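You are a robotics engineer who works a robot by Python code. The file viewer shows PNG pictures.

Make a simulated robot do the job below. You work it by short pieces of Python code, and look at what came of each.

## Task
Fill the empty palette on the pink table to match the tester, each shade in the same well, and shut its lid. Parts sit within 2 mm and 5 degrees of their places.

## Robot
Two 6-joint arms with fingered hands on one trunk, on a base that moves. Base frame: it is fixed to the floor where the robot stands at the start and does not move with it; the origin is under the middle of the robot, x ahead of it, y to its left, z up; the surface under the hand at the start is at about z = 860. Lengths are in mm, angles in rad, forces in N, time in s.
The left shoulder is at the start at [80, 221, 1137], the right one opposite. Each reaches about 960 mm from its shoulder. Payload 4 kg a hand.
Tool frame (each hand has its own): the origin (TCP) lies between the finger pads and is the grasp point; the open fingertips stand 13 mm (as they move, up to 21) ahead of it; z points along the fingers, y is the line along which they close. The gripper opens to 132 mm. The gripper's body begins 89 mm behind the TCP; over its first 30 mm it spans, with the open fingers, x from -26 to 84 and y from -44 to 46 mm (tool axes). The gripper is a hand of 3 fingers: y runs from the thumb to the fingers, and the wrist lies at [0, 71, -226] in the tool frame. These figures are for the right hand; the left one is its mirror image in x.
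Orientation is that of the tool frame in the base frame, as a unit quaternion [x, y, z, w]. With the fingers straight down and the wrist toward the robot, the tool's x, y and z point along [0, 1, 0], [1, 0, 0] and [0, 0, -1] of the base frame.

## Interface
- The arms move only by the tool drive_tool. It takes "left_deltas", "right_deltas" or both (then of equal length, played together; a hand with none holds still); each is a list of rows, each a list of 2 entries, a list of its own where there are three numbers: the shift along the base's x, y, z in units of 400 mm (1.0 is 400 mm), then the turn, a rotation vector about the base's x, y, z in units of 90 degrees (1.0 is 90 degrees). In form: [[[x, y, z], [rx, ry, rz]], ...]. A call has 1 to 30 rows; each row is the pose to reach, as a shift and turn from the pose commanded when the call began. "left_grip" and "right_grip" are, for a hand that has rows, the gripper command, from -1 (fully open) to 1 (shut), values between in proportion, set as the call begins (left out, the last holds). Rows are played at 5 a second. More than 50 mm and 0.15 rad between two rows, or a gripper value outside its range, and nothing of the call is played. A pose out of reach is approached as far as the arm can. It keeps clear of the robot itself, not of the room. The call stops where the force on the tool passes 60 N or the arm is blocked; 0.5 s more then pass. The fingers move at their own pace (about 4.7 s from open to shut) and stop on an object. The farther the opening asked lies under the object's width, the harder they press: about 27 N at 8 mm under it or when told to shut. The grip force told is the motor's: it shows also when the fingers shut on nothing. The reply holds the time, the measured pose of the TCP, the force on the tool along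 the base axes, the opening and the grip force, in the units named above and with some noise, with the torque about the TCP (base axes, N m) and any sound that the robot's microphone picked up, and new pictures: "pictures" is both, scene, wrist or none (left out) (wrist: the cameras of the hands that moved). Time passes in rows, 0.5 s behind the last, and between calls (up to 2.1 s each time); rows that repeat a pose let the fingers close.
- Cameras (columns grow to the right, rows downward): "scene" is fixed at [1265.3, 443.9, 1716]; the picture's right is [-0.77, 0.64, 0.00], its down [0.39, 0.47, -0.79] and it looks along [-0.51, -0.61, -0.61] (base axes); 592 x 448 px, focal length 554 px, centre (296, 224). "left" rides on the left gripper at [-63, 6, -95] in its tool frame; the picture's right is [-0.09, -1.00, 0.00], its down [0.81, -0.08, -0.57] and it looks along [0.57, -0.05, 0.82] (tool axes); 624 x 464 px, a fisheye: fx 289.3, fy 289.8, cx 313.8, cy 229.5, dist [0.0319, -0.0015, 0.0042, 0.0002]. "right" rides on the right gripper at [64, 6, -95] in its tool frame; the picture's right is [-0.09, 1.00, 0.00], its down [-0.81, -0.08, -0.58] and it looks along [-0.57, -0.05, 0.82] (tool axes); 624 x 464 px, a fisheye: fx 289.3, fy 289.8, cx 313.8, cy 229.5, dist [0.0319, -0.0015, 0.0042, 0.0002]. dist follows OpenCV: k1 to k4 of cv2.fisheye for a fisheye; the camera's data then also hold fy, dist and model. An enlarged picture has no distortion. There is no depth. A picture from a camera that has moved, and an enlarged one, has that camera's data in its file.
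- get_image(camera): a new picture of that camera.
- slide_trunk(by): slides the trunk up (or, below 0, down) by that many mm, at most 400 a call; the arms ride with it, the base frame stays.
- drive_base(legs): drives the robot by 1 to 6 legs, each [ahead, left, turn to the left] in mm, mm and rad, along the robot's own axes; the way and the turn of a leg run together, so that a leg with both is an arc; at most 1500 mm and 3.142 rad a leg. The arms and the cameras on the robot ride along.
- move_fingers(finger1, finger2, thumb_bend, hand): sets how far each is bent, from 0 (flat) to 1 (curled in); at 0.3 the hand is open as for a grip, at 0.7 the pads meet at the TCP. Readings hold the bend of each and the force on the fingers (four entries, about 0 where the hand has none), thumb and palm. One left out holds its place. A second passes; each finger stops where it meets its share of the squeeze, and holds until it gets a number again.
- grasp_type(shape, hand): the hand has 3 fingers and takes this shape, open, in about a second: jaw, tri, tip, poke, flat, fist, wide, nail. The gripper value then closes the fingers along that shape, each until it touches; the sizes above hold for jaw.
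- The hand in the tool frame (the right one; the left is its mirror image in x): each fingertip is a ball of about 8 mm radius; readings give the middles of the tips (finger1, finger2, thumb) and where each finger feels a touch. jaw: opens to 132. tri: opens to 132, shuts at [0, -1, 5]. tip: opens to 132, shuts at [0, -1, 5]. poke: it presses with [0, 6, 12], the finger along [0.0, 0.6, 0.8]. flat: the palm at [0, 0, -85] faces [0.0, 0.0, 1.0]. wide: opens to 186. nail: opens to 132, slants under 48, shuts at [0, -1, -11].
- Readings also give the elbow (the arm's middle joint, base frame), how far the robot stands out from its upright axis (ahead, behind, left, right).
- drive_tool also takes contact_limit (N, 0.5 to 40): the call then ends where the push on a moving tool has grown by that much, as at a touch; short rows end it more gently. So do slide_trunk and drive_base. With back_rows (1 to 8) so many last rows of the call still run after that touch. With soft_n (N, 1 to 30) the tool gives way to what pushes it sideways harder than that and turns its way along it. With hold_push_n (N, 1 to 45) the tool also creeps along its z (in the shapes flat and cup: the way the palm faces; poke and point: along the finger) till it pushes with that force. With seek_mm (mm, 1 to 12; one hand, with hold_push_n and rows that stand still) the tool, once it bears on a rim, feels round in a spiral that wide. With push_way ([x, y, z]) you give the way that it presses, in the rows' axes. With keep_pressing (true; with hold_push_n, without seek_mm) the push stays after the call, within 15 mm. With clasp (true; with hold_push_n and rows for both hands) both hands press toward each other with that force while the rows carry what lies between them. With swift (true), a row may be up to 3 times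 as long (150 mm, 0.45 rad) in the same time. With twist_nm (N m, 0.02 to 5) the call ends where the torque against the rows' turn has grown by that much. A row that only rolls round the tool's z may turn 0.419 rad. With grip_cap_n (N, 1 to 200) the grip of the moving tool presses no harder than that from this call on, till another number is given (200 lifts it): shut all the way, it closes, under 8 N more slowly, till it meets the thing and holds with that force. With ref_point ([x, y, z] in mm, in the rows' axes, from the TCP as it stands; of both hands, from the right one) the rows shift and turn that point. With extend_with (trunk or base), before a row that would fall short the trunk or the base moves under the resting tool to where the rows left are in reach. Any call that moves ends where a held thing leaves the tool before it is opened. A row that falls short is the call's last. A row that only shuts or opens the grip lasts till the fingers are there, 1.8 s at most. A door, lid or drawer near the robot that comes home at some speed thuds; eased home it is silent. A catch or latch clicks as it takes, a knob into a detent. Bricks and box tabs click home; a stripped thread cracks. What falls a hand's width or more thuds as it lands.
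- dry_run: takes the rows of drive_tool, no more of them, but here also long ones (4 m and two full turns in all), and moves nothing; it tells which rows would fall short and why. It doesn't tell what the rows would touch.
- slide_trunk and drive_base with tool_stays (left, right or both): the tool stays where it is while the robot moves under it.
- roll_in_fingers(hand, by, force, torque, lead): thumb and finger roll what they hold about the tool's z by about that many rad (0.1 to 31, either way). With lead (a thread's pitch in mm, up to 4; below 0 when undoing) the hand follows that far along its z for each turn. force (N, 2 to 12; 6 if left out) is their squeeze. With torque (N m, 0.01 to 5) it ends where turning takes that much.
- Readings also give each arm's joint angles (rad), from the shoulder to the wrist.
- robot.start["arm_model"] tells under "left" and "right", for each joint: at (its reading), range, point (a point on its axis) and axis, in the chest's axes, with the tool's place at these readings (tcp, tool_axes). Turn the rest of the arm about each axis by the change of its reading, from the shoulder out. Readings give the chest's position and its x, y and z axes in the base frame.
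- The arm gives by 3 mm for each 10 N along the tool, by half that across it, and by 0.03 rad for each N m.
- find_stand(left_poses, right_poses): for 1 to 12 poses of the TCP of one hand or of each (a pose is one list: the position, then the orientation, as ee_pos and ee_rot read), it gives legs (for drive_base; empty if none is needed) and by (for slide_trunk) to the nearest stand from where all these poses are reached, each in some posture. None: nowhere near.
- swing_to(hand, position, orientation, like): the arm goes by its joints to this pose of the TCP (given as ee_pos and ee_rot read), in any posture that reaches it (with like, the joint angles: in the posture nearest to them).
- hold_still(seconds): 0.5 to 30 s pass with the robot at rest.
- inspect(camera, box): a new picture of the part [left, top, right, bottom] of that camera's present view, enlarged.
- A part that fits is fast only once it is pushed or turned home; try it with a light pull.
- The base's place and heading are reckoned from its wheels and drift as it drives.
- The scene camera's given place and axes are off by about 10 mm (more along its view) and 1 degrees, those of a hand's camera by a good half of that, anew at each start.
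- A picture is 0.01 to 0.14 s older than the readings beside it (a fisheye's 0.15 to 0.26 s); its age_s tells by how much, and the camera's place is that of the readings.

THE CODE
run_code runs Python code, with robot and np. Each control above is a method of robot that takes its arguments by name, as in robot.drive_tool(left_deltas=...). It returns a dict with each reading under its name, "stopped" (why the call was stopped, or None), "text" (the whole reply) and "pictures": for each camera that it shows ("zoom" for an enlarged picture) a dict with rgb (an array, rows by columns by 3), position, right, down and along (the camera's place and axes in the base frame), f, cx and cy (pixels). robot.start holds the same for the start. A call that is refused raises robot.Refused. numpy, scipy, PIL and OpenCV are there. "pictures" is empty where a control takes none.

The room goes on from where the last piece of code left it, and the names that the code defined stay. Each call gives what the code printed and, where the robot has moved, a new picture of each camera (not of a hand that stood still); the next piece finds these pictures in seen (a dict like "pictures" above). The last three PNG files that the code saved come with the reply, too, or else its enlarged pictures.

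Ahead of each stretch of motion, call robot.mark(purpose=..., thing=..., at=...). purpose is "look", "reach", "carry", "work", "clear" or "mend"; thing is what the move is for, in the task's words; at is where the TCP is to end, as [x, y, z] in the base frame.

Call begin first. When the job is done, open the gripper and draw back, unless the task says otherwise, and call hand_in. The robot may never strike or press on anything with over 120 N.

Request:
begin()

```text
The code runs in /workdir/runs/start0.
time: 0.0
left_ee_pos: [689.1, 442.7, 606.3]
left_ee_rot: [0.685, 0.685, 0.224, 0.103]
left_contact_force: [0.4, -0.3, -0.3]
left_moment: [-0.02, -0.01, 0.03]
left_finger_gap: 131.8
left_gripper_force: 0.0
left_shape: jaw
left_bend: [0.3, 0.3, 0.3]
left_finger forces: [0.0, 0.0, 0.0, 0.0, 0.0, 0.1]
left_fingertips: [[-11.9, 73.6, 5.3], [12.2, 74.6, 5.0], [0.3, -75.0, 4.1]]
left_joint angles: [0.311, 0.634, 0.0, 0.993, -0.22, -1.796, -0.283]
left_elbow: [319.3, 297.3, 856.5]
right_ee_pos: [243.8, -237.7, 1196.2]
right_ee_rot: [0.707, 0.707, 0.0, 0.0]
right_contact_force: [-0.7, 0.9, 0.3]
right_moment: [-0.04, -0.01, 0.03]
right_finger_gap: 131.8
right_gripper_force: 0.1
right_shape: jaw
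right_bend: [0.3, 0.3, 0.3]
right_finger forces: [0.0, 0.0, 0.0, 0.0, 0.0, 0.0]
right_fingertips: [[11.9, 73.8, 5.5], [-11.7, 74.0, 4.6], [0.1, -73.7, 3.6]]
right_joint angles: [0.073, 1.4, 0.0, 2.288, 0.049, 1.901, -0.04]
right_elbow: [454.5, -248.4, 1110.3]
trunk travel left (down, up): [-389.0, 451.0]
robot x, y, heading: [-1.1, -0.4, -0.0]
stands out: [769.0, 290.0, 465.0, 300.0]
chest position: [3.8, 1.3, 1135.0]
chest axes: [[1.0, 0.0, -0.0032], [0.0, 1.0, -0.0004], [0.0032, 0.0004, 1.0]]
at 0 s; pictures: scene, right, left
```

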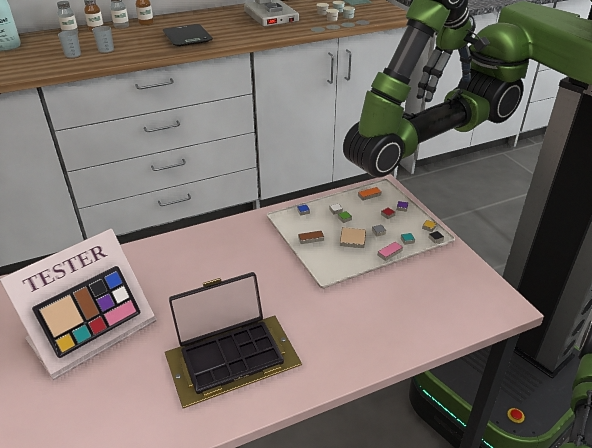

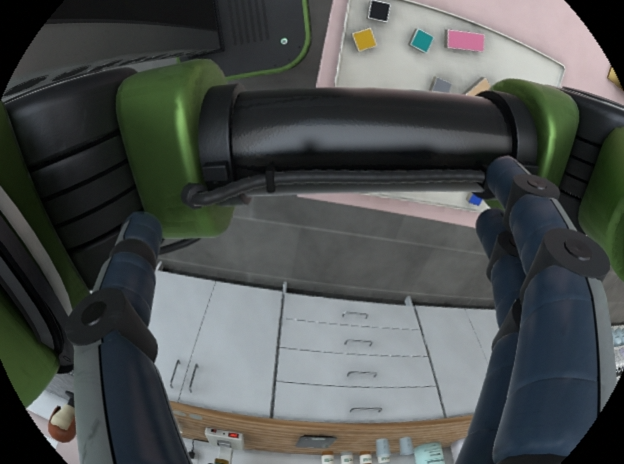

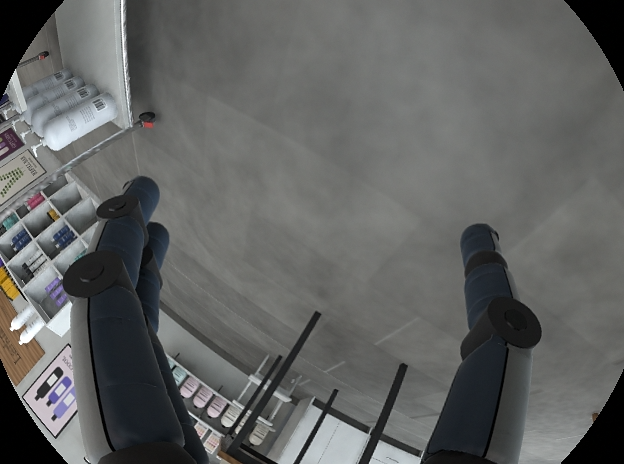

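```python
from PIL import Image
import json
print(robot.start.keys())
for k,v in robot.start.items():
    if k not in('pictures','text'): print(k,v)
Z={}
for n,b in dict(tester=[10,250,160,364],pal=[155,265,315,410],tray=[280,170,460,290]).items():
    r=robot.inspect(camera='scene',box=b)
    z=r['pictures']['zoom'];Z[n]=z
    print(n,{k:v for k,v in z.items() if k!='rgb'},z['rgb'].shape)
    Image.fromarray(z['rgb']).save(n+'.png')
```

```text
dict_keys(['stopped', 'text', 'time', 'left_ee_pos', 'left_ee_rot', 'left_contact_force', 'left_moment', 'left_finger_gap', 'left_gripper_force', 'left_shape', 'left_bend', 'left_finger forces', 'left_fingertips', 'left_joint angles', 'left_elbow', 'right_ee_pos', 'right_ee_rot', 'right_contact_force', 'right_moment', 'right_finger_gap', 'right_gripper_force', 'right_shape', 'right_bend', 'right_finger forces', 'right_fingertips', 'right_joint angles', 'right_elbow', 'trunk travel left (down, up)', 'robot x, y, heading', 'stands out', 'chest position', 'chest axes', 'pictures', 'arm_model'])
stopped None
time 0.0
left_ee_pos [689.1, 442.7, 606.3]
left_ee_rot [0.685, 0.685, 0.224, 0.103]
left_contact_force [0.4, -0.3, -0.3]
left_moment [-0.02, -0.01, 0.03]
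left_finger_gap 131.8
left_gripper_force 0.0
left_shape jaw
left_bend [0.3, 0.3, 0.3]
left_finger forces [0.0, 0.0, 0.0, 0.0, 0.0, 0.1]
left_fingertips [[-11.9, 73.6, 5.3], [12.2, 74.6, 5.0], [0.3, -75.0, 4.1]]
left_joint angles [0.311, 0.634, 0.0, 0.993, -0.22, -1.796, -0.283]
left_elbow [319.3, 297.3, 856.5]
right_ee_pos [243.8, -237.7, 1196.2]
right_ee_rot [0.707, 0.707, 0.0, 0.0]
right_contact_force [-0.7, 0.9, 0.3]
right_moment [-0.04, -0.01, 0.03]
right_finger_gap 131.8
right_gripper_force 0.1
right_shape jaw
right_bend [0.3, 0.3, 0.3]
right_finger forces [0.0, 0.0, 0.0, 0.0, 0.0, 0.0]
right_fingertips [[11.9, 73.8, 5.5], [-11.7, 74.0, 4.6], [0.1, -73.7, 3.6]]
right_joint angles [0.073, 1.4, 0.0, 2.288, 0.049, 1.901, -0.04]
right_elbow [454.5, -248.4, 1110.3]
trunk travel left (down, up) [-389.0, 451.0]
robot x, y, heading [-1.1, -0.4, -0.0]
stands out [769.0, 290.0, 465.0, 300.0]
chest position [3.8, 1.3, 1135.0]
chest axes [[1.0, 0.0, -0.0032], [0.0, 1.0, -0.0004], [0.0032, 0.0004, 1.0]]
arm_model {'left': {'at': [0.31032, 0.63338, 0.0, 0.99362, -0.22044, -1.79559, -0.28274], 'range': [[-1.8675, 1.8675], [-1.15192, 2.16421], [0.0, 0.0], [0.03491, 2.56563], [-2.86234, 2.86234], [-2.00713, 2.00713], [-3.00197, 3.00197]], 'point': [[76.0, 220.3, 104.1], [76.3, 220.4, 0.5], [140.0, 240.7, -90.0], [317.7, 297.6, -278.5], [423.9, 331.6, -309.9], [645.0, 402.5, -296.1], [629.3, 413.1, -363.5]], 'axis': [[-0.0032, -0.0004, 1.0], [0.3053, -0.9522, 0.0006], [0.0, 0.0, 0.0], [0.3053, -0.9522, 0.0006], [-0.9506, -0.3048, -0.0593], [0.3103, -0.9254, -0.2176], [0.2231, -0.1516, 0.9629]], 'slides': [False, False, False, False, False, False, False], 'tcp': [684.7, 442.5, -525.7], 'tool_axes': [[-0.0403, 0.9856, 0.1645], [0.8895, -0.0396, 0.4552], [0.4551, 0.1647, -0.8751]]}, 'right':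 {'at': [0.07278, 1.40028, 0.0, 2.28795, 0.04922, 1.89997, -0.03997], 'range': [[-1.8675, 1.8675], [-1.15192, 2.16421], [0.0, 0.0], [0.03491, 2.56563], [-2.86234, 2.86234], [-2.00713, 2.00713], [-3.00197, 3.00197]], 'point': [[76.0, -221.3, 103.9], [76.3, -221.3, 0.3], [187.0, -229.3, -18.4], [451.4, -248.6, -24.8], [426.7, -246.9, 88.4], [305.4, -238.2, 286.7], [260.7, -238.1, 232.8]], 'axis': [[0.0032, 0.0004, -1.0], [-0.0727, -0.9974, -0.0006], [0.0, 0.0, 0.0], [-0.0727, -0.9974, -0.0006], [-0.5212, 0.0374, 0.8526], [-0.0307, -0.9992, 0.0251], [-0.6386, 0.0003, -0.7695]], 'slides': [False, False, False, False, False, False, False], 'tcp': [236.0, -238.1, 60.7], 'tool_axes': [[-0.0001, 1.0, 0.0004], [1.0, 0.0001, 0.0055], [0.0055, 0.0004, -1.0]]}}
tester {'position': array([1265.3,  443.9, 1716. ]), 'right': array([-0.7696,  0.6385,  0.    ]), 'down': array([ 0.39  ,  0.4701, -0.7918]), 'along': array([-0.5056, -0.6094, -0.6107]), 'f': 2177.5, 'cx': 1125.2, 'cy': -102.2, 'age_s': 0.098} (448, 592, 3)
pal {'position': array([1265.3,  443.9, 1716. ]), 'right': array([-0.7696,  0.6385,  0.    ]), 'down': array([ 0.39  ,  0.4701, -0.7918]), 'along': array([-0.5056, -0.6094, -0.6107]), 'f': 1711.9, 'cx': 484.5, 'cy': -126.7, 'age_s': 0.098} (448, 592, 3)
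tray {'position': array([1265.3,  443.9, 1716. ]), 'right': array([-0.7696,  0.6385,  0.    ]), 'down': array([ 0.39  ,  0.4701, -0.7918]), 'along': array([-0.5056, -0.6094, -0.6107]), 'f': 1822.3, 'cx': 52.6, 'cy': 204.3, 'age_s': 0.098} (448, 592, 3)
at 0 s; pictures: tester.png, pal.png, tray.png
```

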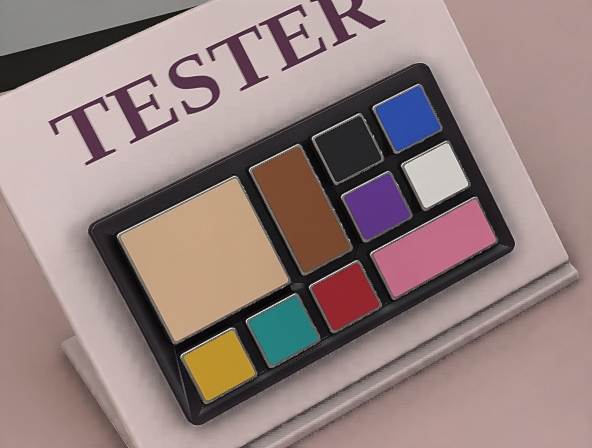

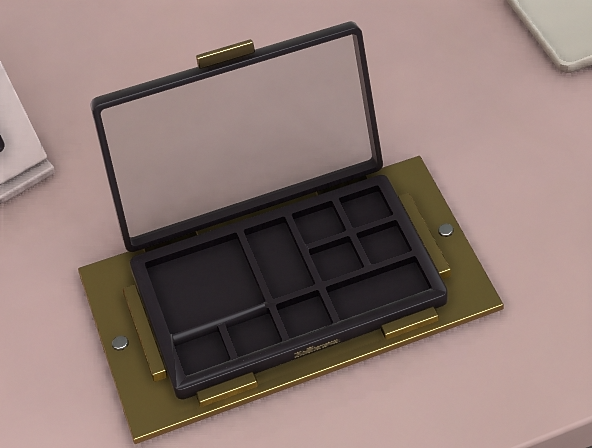

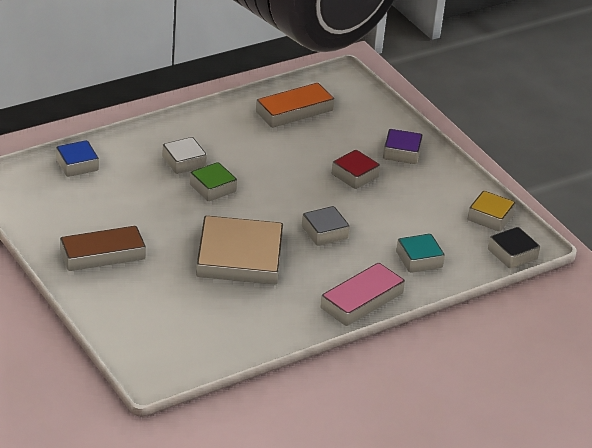

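```python
import cv2
from scipy.spatial.transform import Rotation as Rot
def ray(c,u,v):
    x=(np.asarray(u,float)-c['cx'])/c['f']; y=(np.asarray(v,float)-c['cy'])/c.get('fy',c['f'])
    if c.get('dist') is not None:
        k=c['dist']; td=np.hypot(x,y); t=td.copy()
        for i in range(12):
            t=td/(1+k[0]*t**2+k[1]*t**4+k[2]*t**6+k[3]*t**8)
        s=np.sin(t)/np.maximum(td,1e-9)
        d=np.stack([x*s,y*s,np.cos(t)],-1)
    else: d=np.stack([x,y,np.ones_like(x)],-1)
    M=np.array([c['right'],c['down'],c['along']])
    d=d@M
    return d/np.linalg.norm(d,axis=-1,keepdims=True)
def unp(c,u,v,z):
    d=ray(c,u,v); p=np.array(c['position'])
    return p+d*((z-p[2])/d[...,2])[...,None]
def proj(c,P):
    M=np.array([c['right'],c['down'],c['along']])
    q=(np.asarray(P,float)-np.array(c['position']))@M.T
    if c.get('dist') is not None:
        k=c['dist']; r=np.hypot(q[...,0],q[...,1]); t=np.arctan2(r,q[...,2])
        td=t*(1+k[0]*t**2+k[1]*t**4+k[2]*t**6+k[3]*t**8)
        s=td/np.maximum(r,1e-9)
    else: s=1/q[...,2]
    return np.stack([c['cx']+c['f']*q[...,0]*s,c['cy']+c.get('fy',c['f'])*q[...,1]*s],-1)
def top(c,x0,x1,y0,y1,z,s=2):
    # image right=+x, image up=+y
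    xs=np.arange(x0,x1,1/s); ys=np.arange(y1,y0,-1/s)
    X,Y=np.meshgrid(xs,ys); uv=proj(c,np.stack([X,Y,np.full_like(X,z)],-1)).astype(np.float32)
    return cv2.remap(c['rgb'],uv[...,0],uv[...,1],cv2.INTER_CUBIC)
def grid(im,x0,x1,y0,y1,s,step=50):
    im=im.copy()
    for x in np.arange(np.ceil(x0/step)*step,x1,step):
        u=int(round((x-x0)*s)); cv2.line(im,(u,0),(u,10),(255,0,0),1); cv2.putText(im,str(int(x)),(u+2,20),0,0.4,(255,0,0),1)
        for y in np.arange(np.ceil(y0/step)*step,y1,step):
            v=int(round((y1-y)*s)); cv2.drawMarker(im,(u,v),(255,0,0),0,5,1)
    for y in np.arange(np.ceil(y0/step)*step,y1,step):
        v=int(round((y1-y)*s)); cv2.line(im,(0,v),(10,v),(255,0,0),1); cv2.putText(im,str(int(y)),(12,v+4),0,0.4,(255,0,0),1)
    return im
def save(im,n): Image.fromarray(im).save(n+'.png')
S0=robot.start['pictures']['scene']
print({k:v for k,v in S0.items() if k!='rgb'})
print({k:v for k,v in robot.start['pictures']['right'].items() if k!='rgb'})
save(grid(top(S0,150,1150,-700,200,860,1),150,1150,-700,200,1,100),'top')
save(grid(top(Z['tray'],250,650,-550,-150,872,2.4),250,650,-550,-150,2.4),'toptray')
save(grid(top(Z['pal'],650,950,-280,0,875,3),650,950,-280,0,3),'toppal')
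```

```text
{'position': array([1265.3,  443.9, 1716. ]), 'right': array([-0.7696,  0.6385,  0.    ]), 'down': array([ 0.39  ,  0.4701, -0.7918]), 'along': array([-0.5056, -0.6094, -0.6107]), 'f': 554.1, 'cx': 296.0, 'cy': 224.0, 'age_s': 0.098}
{'position': array([ 249.3, -172.9, 1289.7]), 'right': array([ 0.9957, -0.0927, -0.002 ]), 'down': array([-0.0747, -0.8153,  0.5742]), 'along': array([-0.0549, -0.5716, -0.8187]), 'f': 289.3, 'cx': 313.8, 'cy': 229.5, 'fy': 289.8, 'dist': array([ 0.0319, -0.0015,  0.0042,  0.0002]), 'model': 'fisheye', 'age_s': 0.203}
at 0 s; pictures: top.png, toptray.png, toppal.png
```

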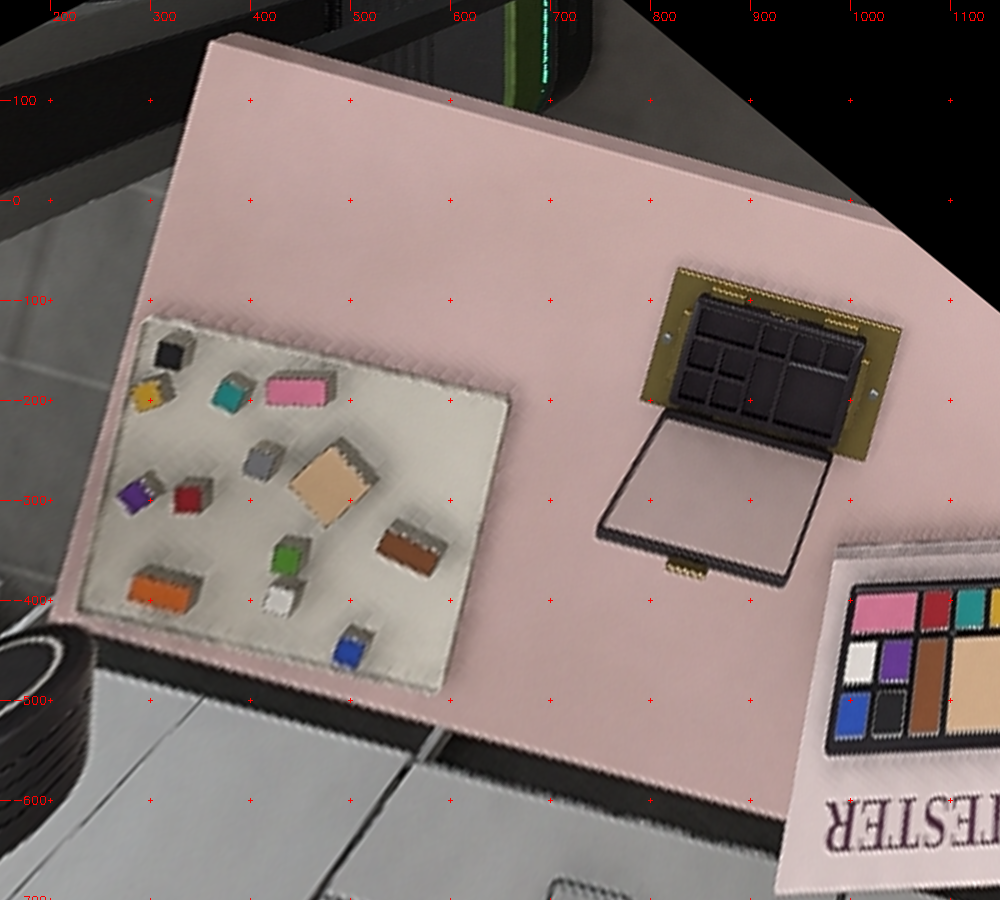

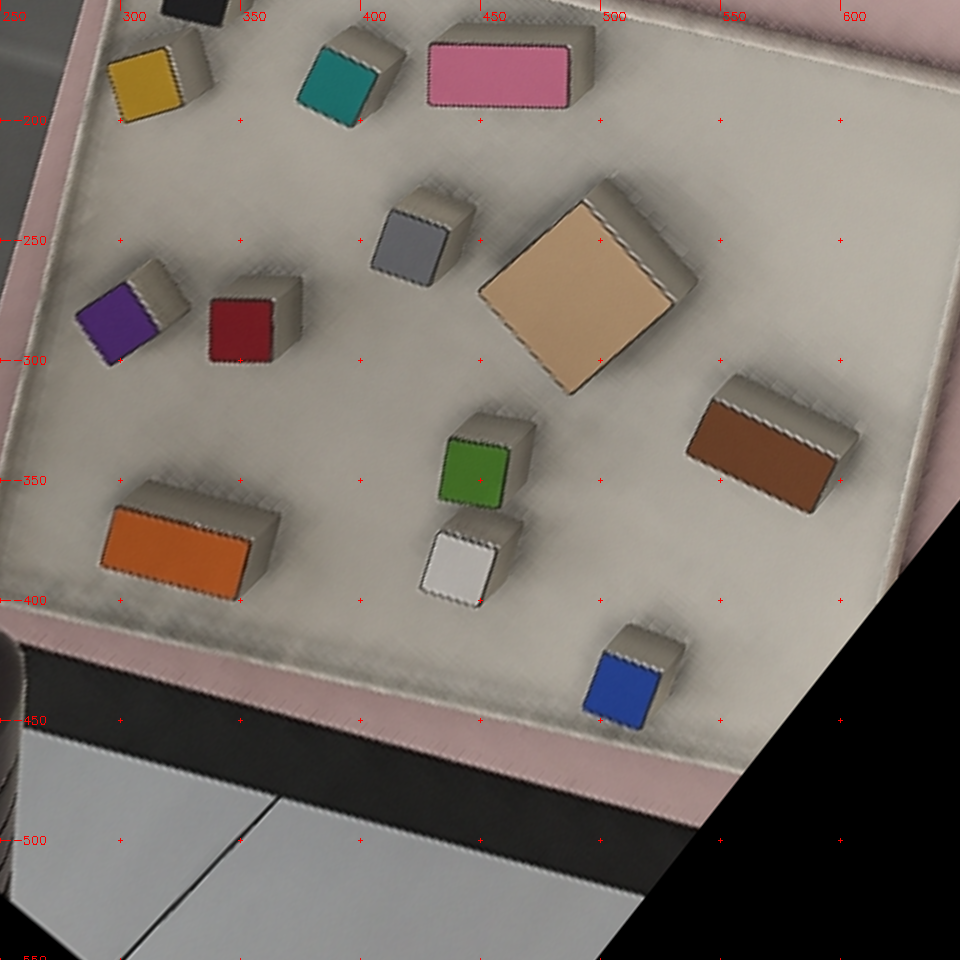

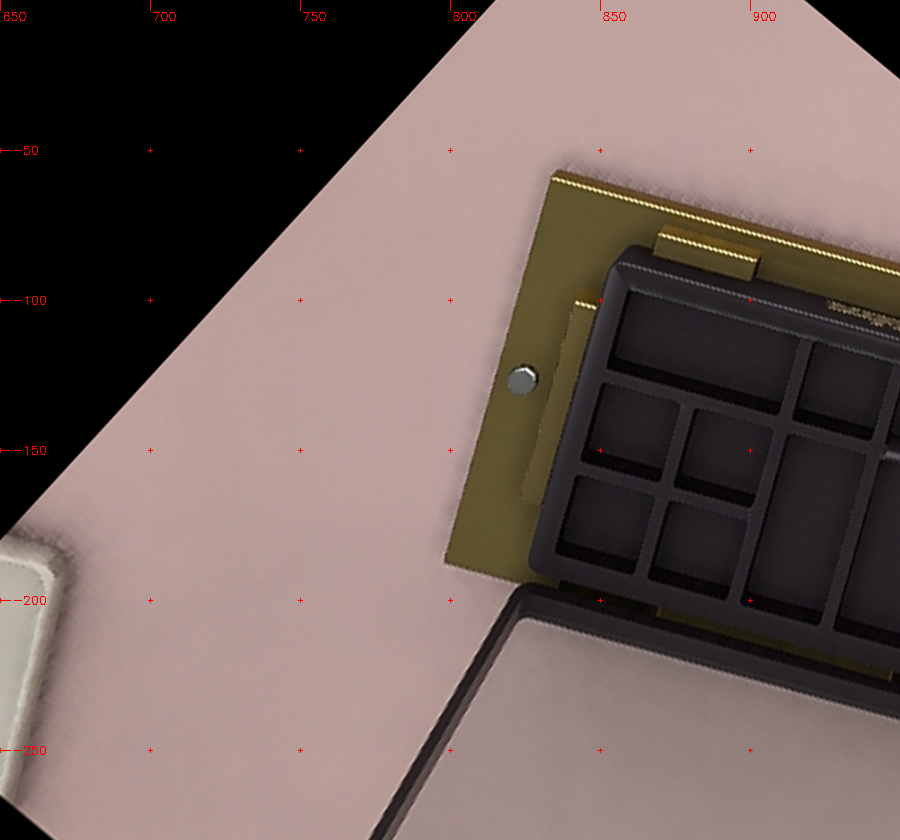

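```python
def zoom(cam,u,v,w,name=None):
    h=w*448/592 if cam=='scene' else w*464/624
    r=robot.inspect(camera=cam,box=[int(round(u-w/2)),int(round(v-h/2)),int(round(u+w/2)),int(round(v+h/2))])
    z=r['pictures']['zoom']
    if name: Z[name]=z
    return z
def up(im,s=2,g=1.0):
    im=cv2.resize(im,None,fx=s,fy=s,interpolation=cv2.INTER_CUBIC)
    if g!=1: im=(255*(im/255.)**g).astype(np.uint8)
    return im
save(up(zoom('scene',255,350,90,'palR')['rgb'],2,0.6),'a')
save(up(zoom('scene',375,238,90,'trayM')['rgb'],2),'b')
save(up(zoom('scene',480,360,220,'base')['rgb'],2,0.6),'c')
```

```text
at 0 s; pictures: a.png, b.png, c.png
```

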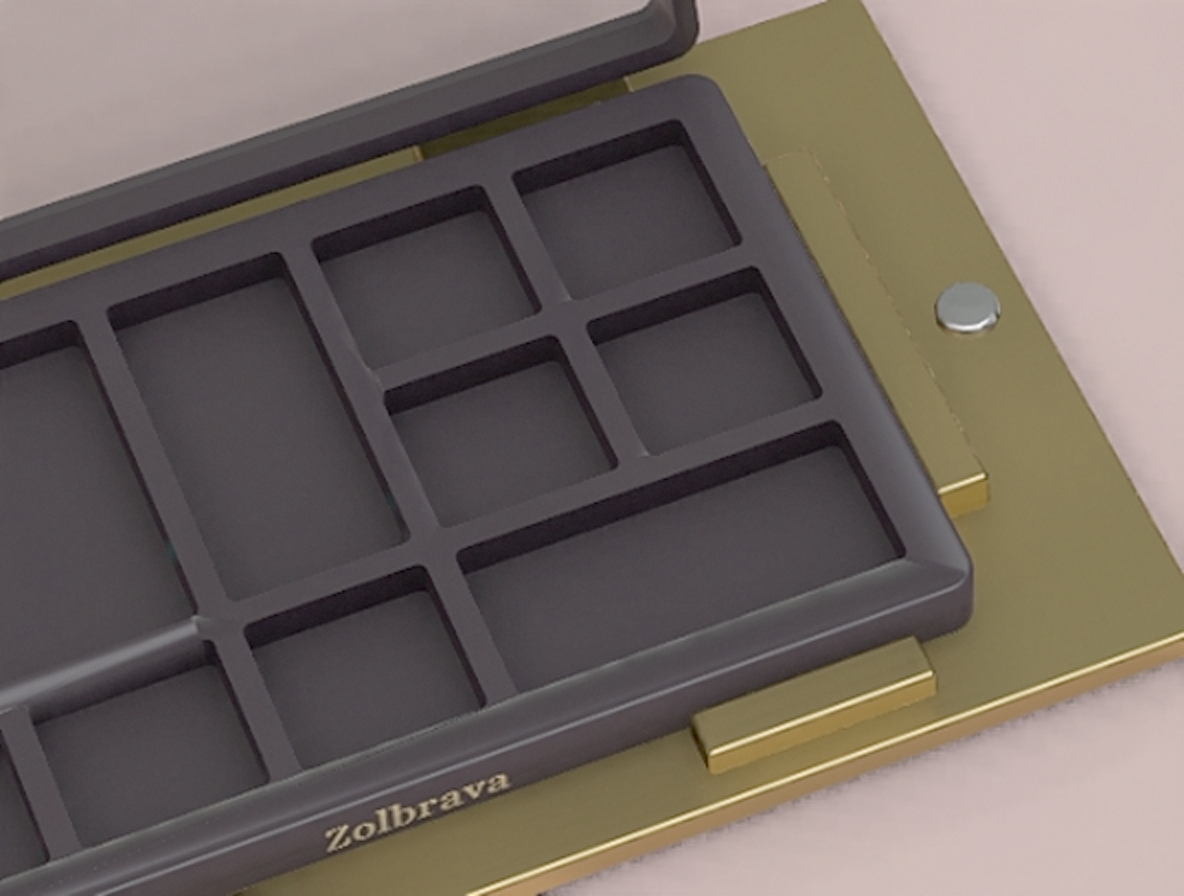

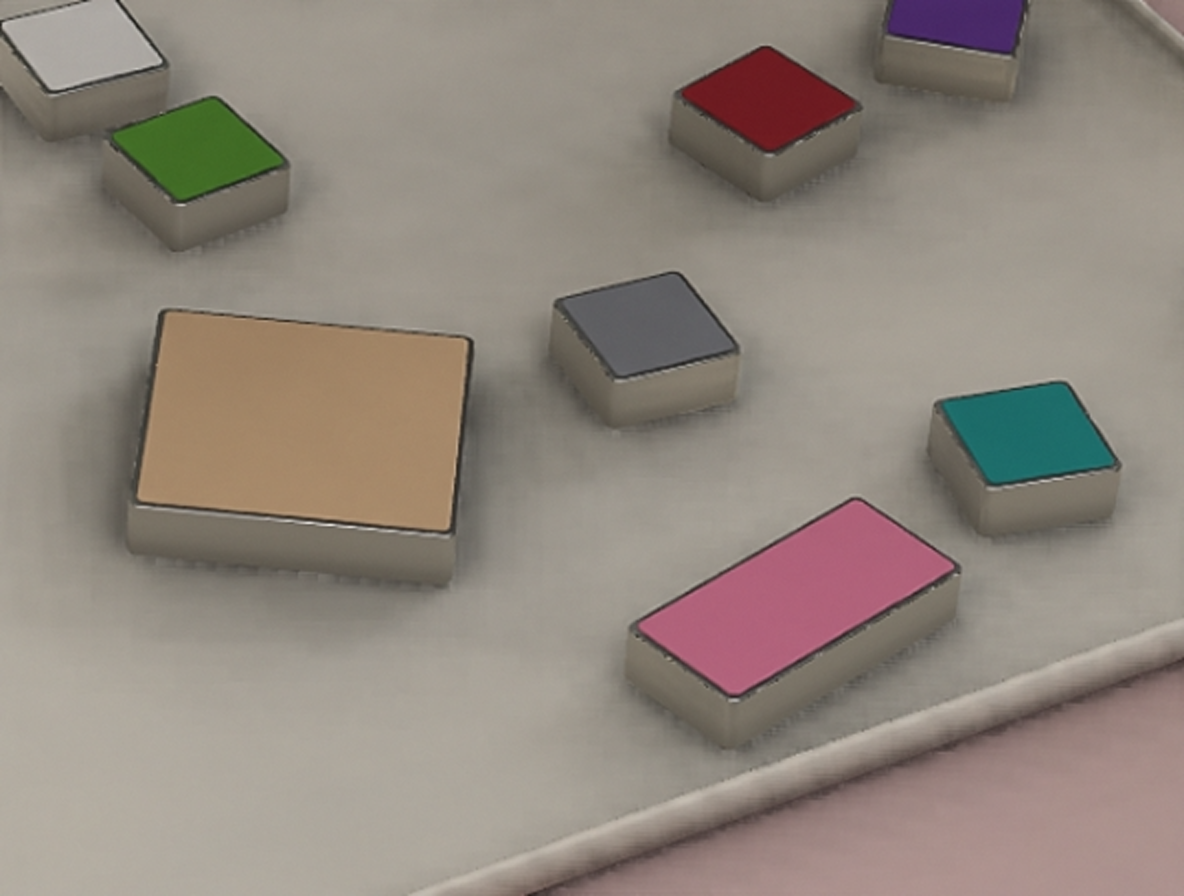

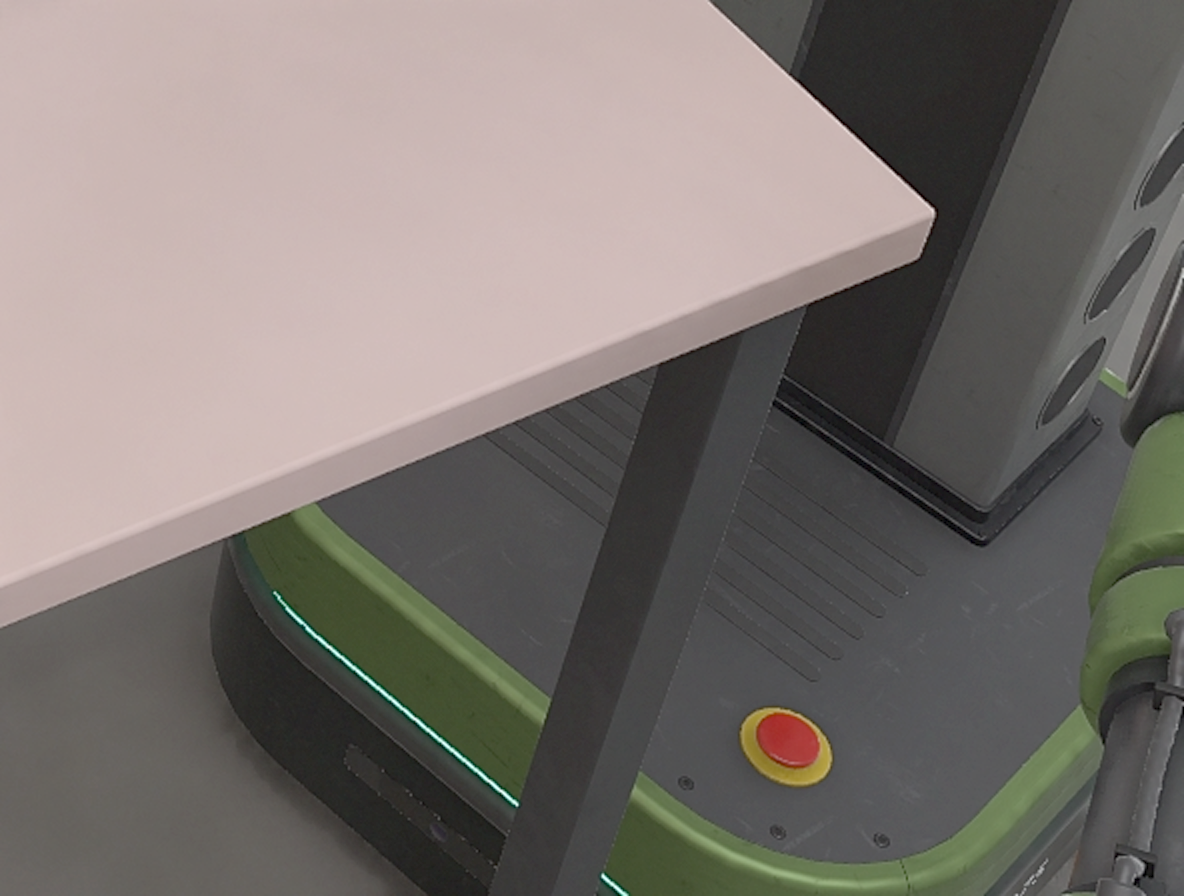

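```python
np.set_printoptions(precision=2,suppress=True,linewidth=160)
def height(c,top_uv,bot_uv,ztop):
    P=unp(c,*top_uv,ztop); hs=np.arange(0,200,0.05)
    e=np.linalg.norm(proj(c,P-hs[:,None]*[0,0,1])-bot_uv,axis=1); i=e.argmin(); return P,hs[i],e[i]
print(height(Z['trayM'],(735/2,699/2),(731/2,748/2),877))
print(height(Z['trayM'],(300/2,519/2),(298/2,569/2),877))
print('well',height(Z['palR'],(682/2,120/2),(683/2,147/2),875))
print('pal',height(Z['palR'],(971/2,570/2),(971/2,615/2),875))
print('table corner',unp(Z['base'],934/2,210/2,860),unp(Z['base'],0,586/2,860),unp(Z['base'],710/2,0,860),unp(S0,213,447,860),unp(S0,391,173,860),unp(S0,0,267,860))
print('thick',height(Z['base'],(934/2,210/2),(918/2,260/2),860))
for z in (200,230,260,300):
    print(z,'col',unp(Z['base'],985/2,512/2,z),unp(Z['base'],1090/2,410/2,z),'base',unp(Z['base'],300/2,510/2,z),unp(Z['base'],640/2,790/2,z),unp(Z['base'],1085/2,725/2,z))
R0=robot.start['pictures']['right']
save(grid(top(R0,-300,1200,-1300,300,0,0.6),-300,1200,-1300,300,0.6,200),'a')
save(grid(top(R0,200,800,-500,0,877,1.5),200,800,-500,0,1.5,50),'b')
L0=robot.start['pictures']['left']
save(grid(top(L0,-300,2500,-700,1800,0,0.35),-300,2500,-700,1800,0.35,200),'c')
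```

```text
(array([ 491.13, -165.33,  877.  ]), np.float64(11.5), np.float64(1.209235853579109))
(array([ 515.12, -249.32,  877.  ]), np.float64(11.9), np.float64(1.0232484513118816))
well (array([ 834.27, -183.14,  875.  ]), np.float64(6.25), np.float64(0.300691137042954))
pal (array([853.74, -88.19, 875.  ]), np.float64(10.25), np.float64(0.5159152747933877))
table corner [359.76 159.74 860.  ] [762.32  50.34 860.  ] [324.02  35.5  860.  ] [1050.36  -31.23  860.  ] [ 193.44 -420.66  860.  ] [1183.52 -720.12  860.  ]
thick (array([359.76, 159.74, 860.  ]), np.float64(27.85), np.float64(1.761364676508065))
200 col [-133.44   97.67  200.  ] [-258.21   98.08  200.  ] base [ 191.4  -173.79  200.  ] [194.01  75.35 200.  ] [-39.87 214.84 200.  ]
230 col [-105.76  104.52  230.  ] [-228.06  104.93  230.  ] base [ 212.66 -161.57  230.  ] [215.21  82.65 230.  ] [-14.04 219.37 230.  ]
260 col [-78.08 111.37 260.  ] [-197.91  111.77  260.  ] base [ 233.91 -149.35  260.  ] [236.41  89.94 260.  ] [ 11.79 223.9  260.  ]
300 col [-41.17 120.51 300.  ] [-157.71  120.89  300.  ] base [ 262.24 -133.05  300.  ] [264.67  99.66 300.  ] [ 46.23 229.95 300.  ]
at 0 s; pictures: a.png, b.png, c.png
```

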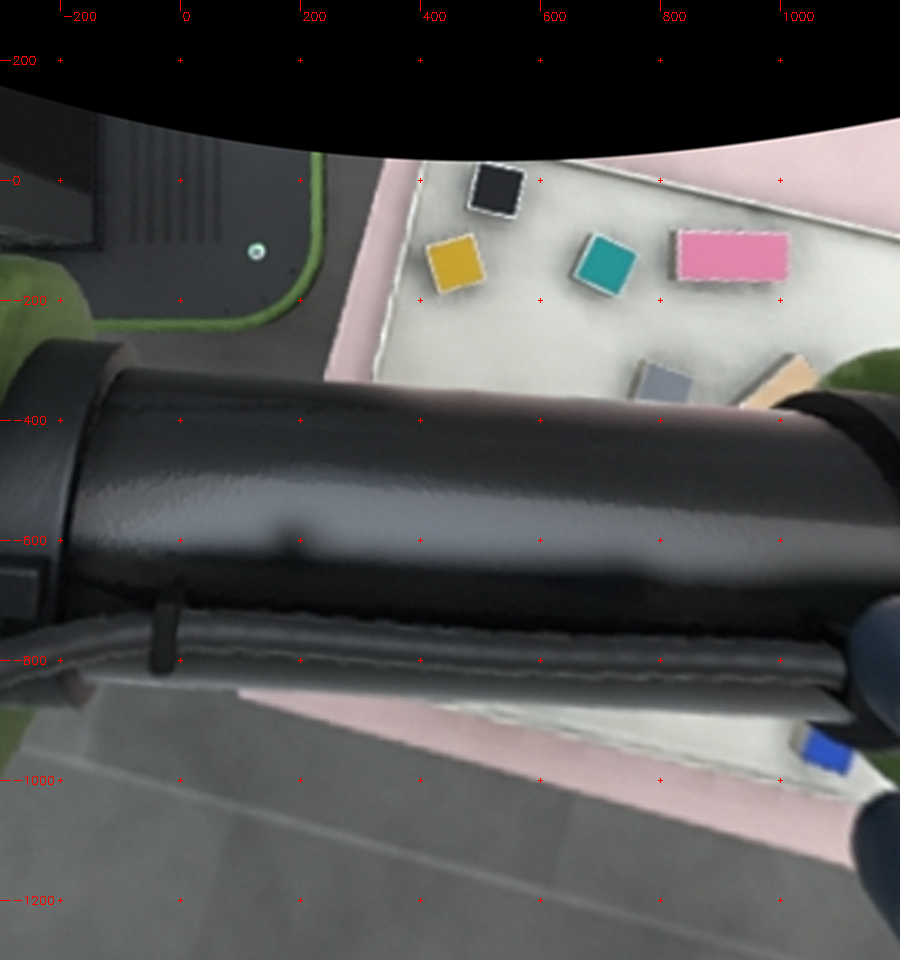

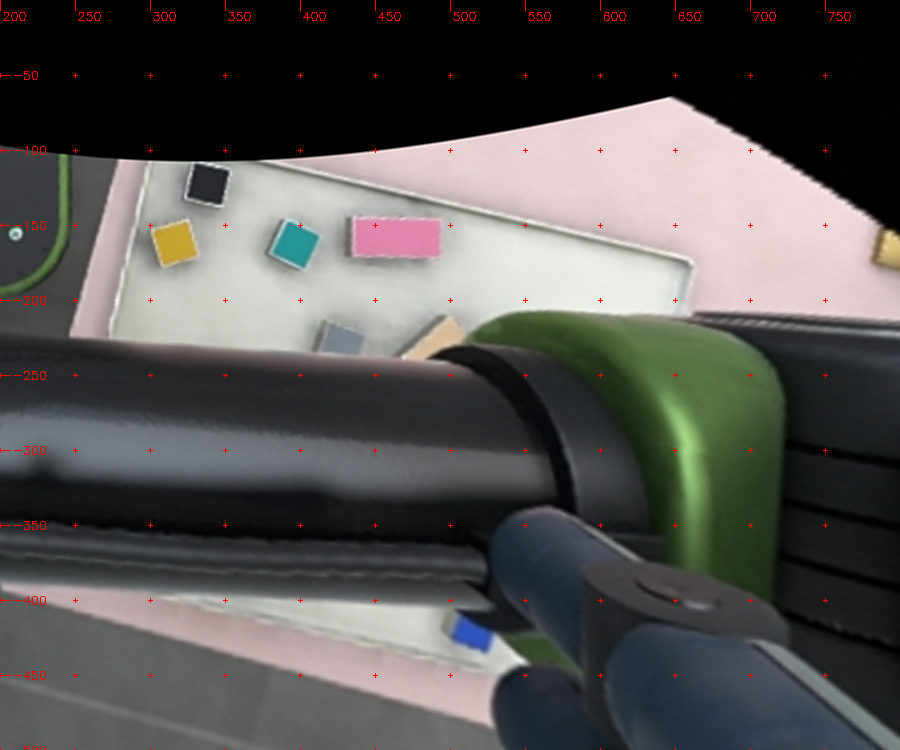

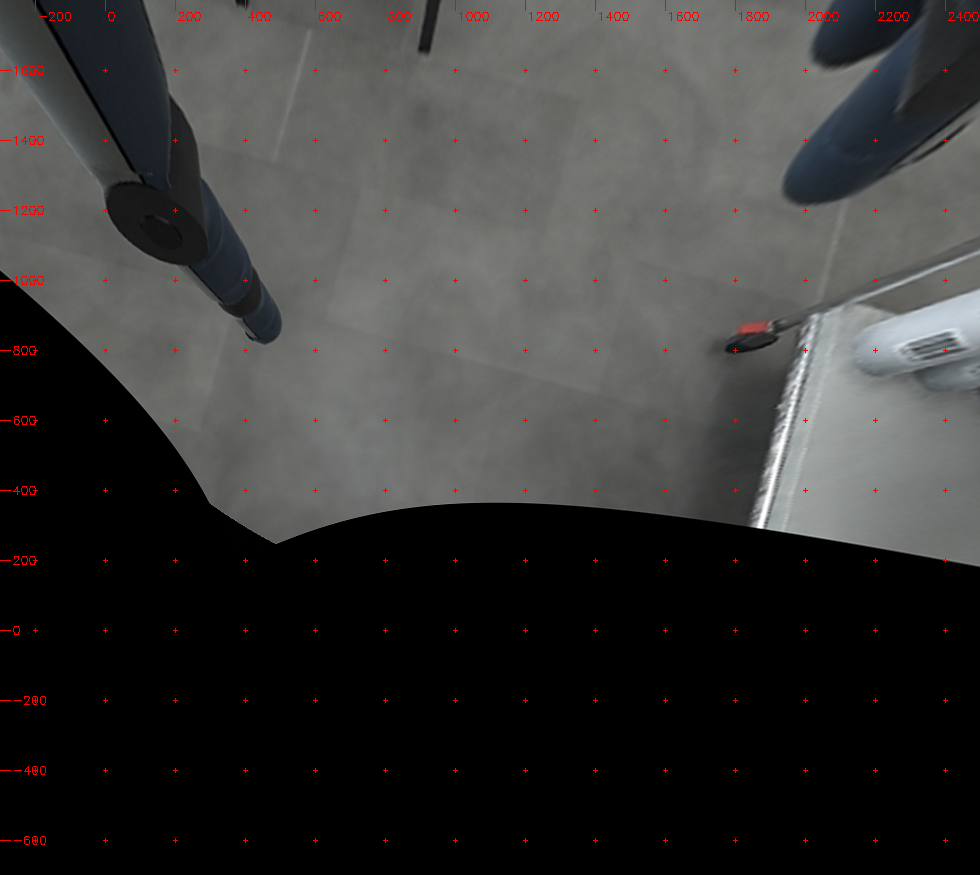

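```python
save(grid(up(top(Z['palR'],820,960,-220,-80,875,7),1,0.6),820,960,-220,-80,7,10),'a')
z1=zoom('right',135,250,130,'thumb'); z2=zoom('right',510,205,130,'fing')
save(np.hstack([up(z1['rgb'],1,0.6),up(z2['rgb'],1,0.6)]),'b')
save(up(zoom('scene',430,70,110,'hand0')['rgb'],2,0.6),'c')
```

```text
at 0 s; pictures: a.png, b.png, c.png
```

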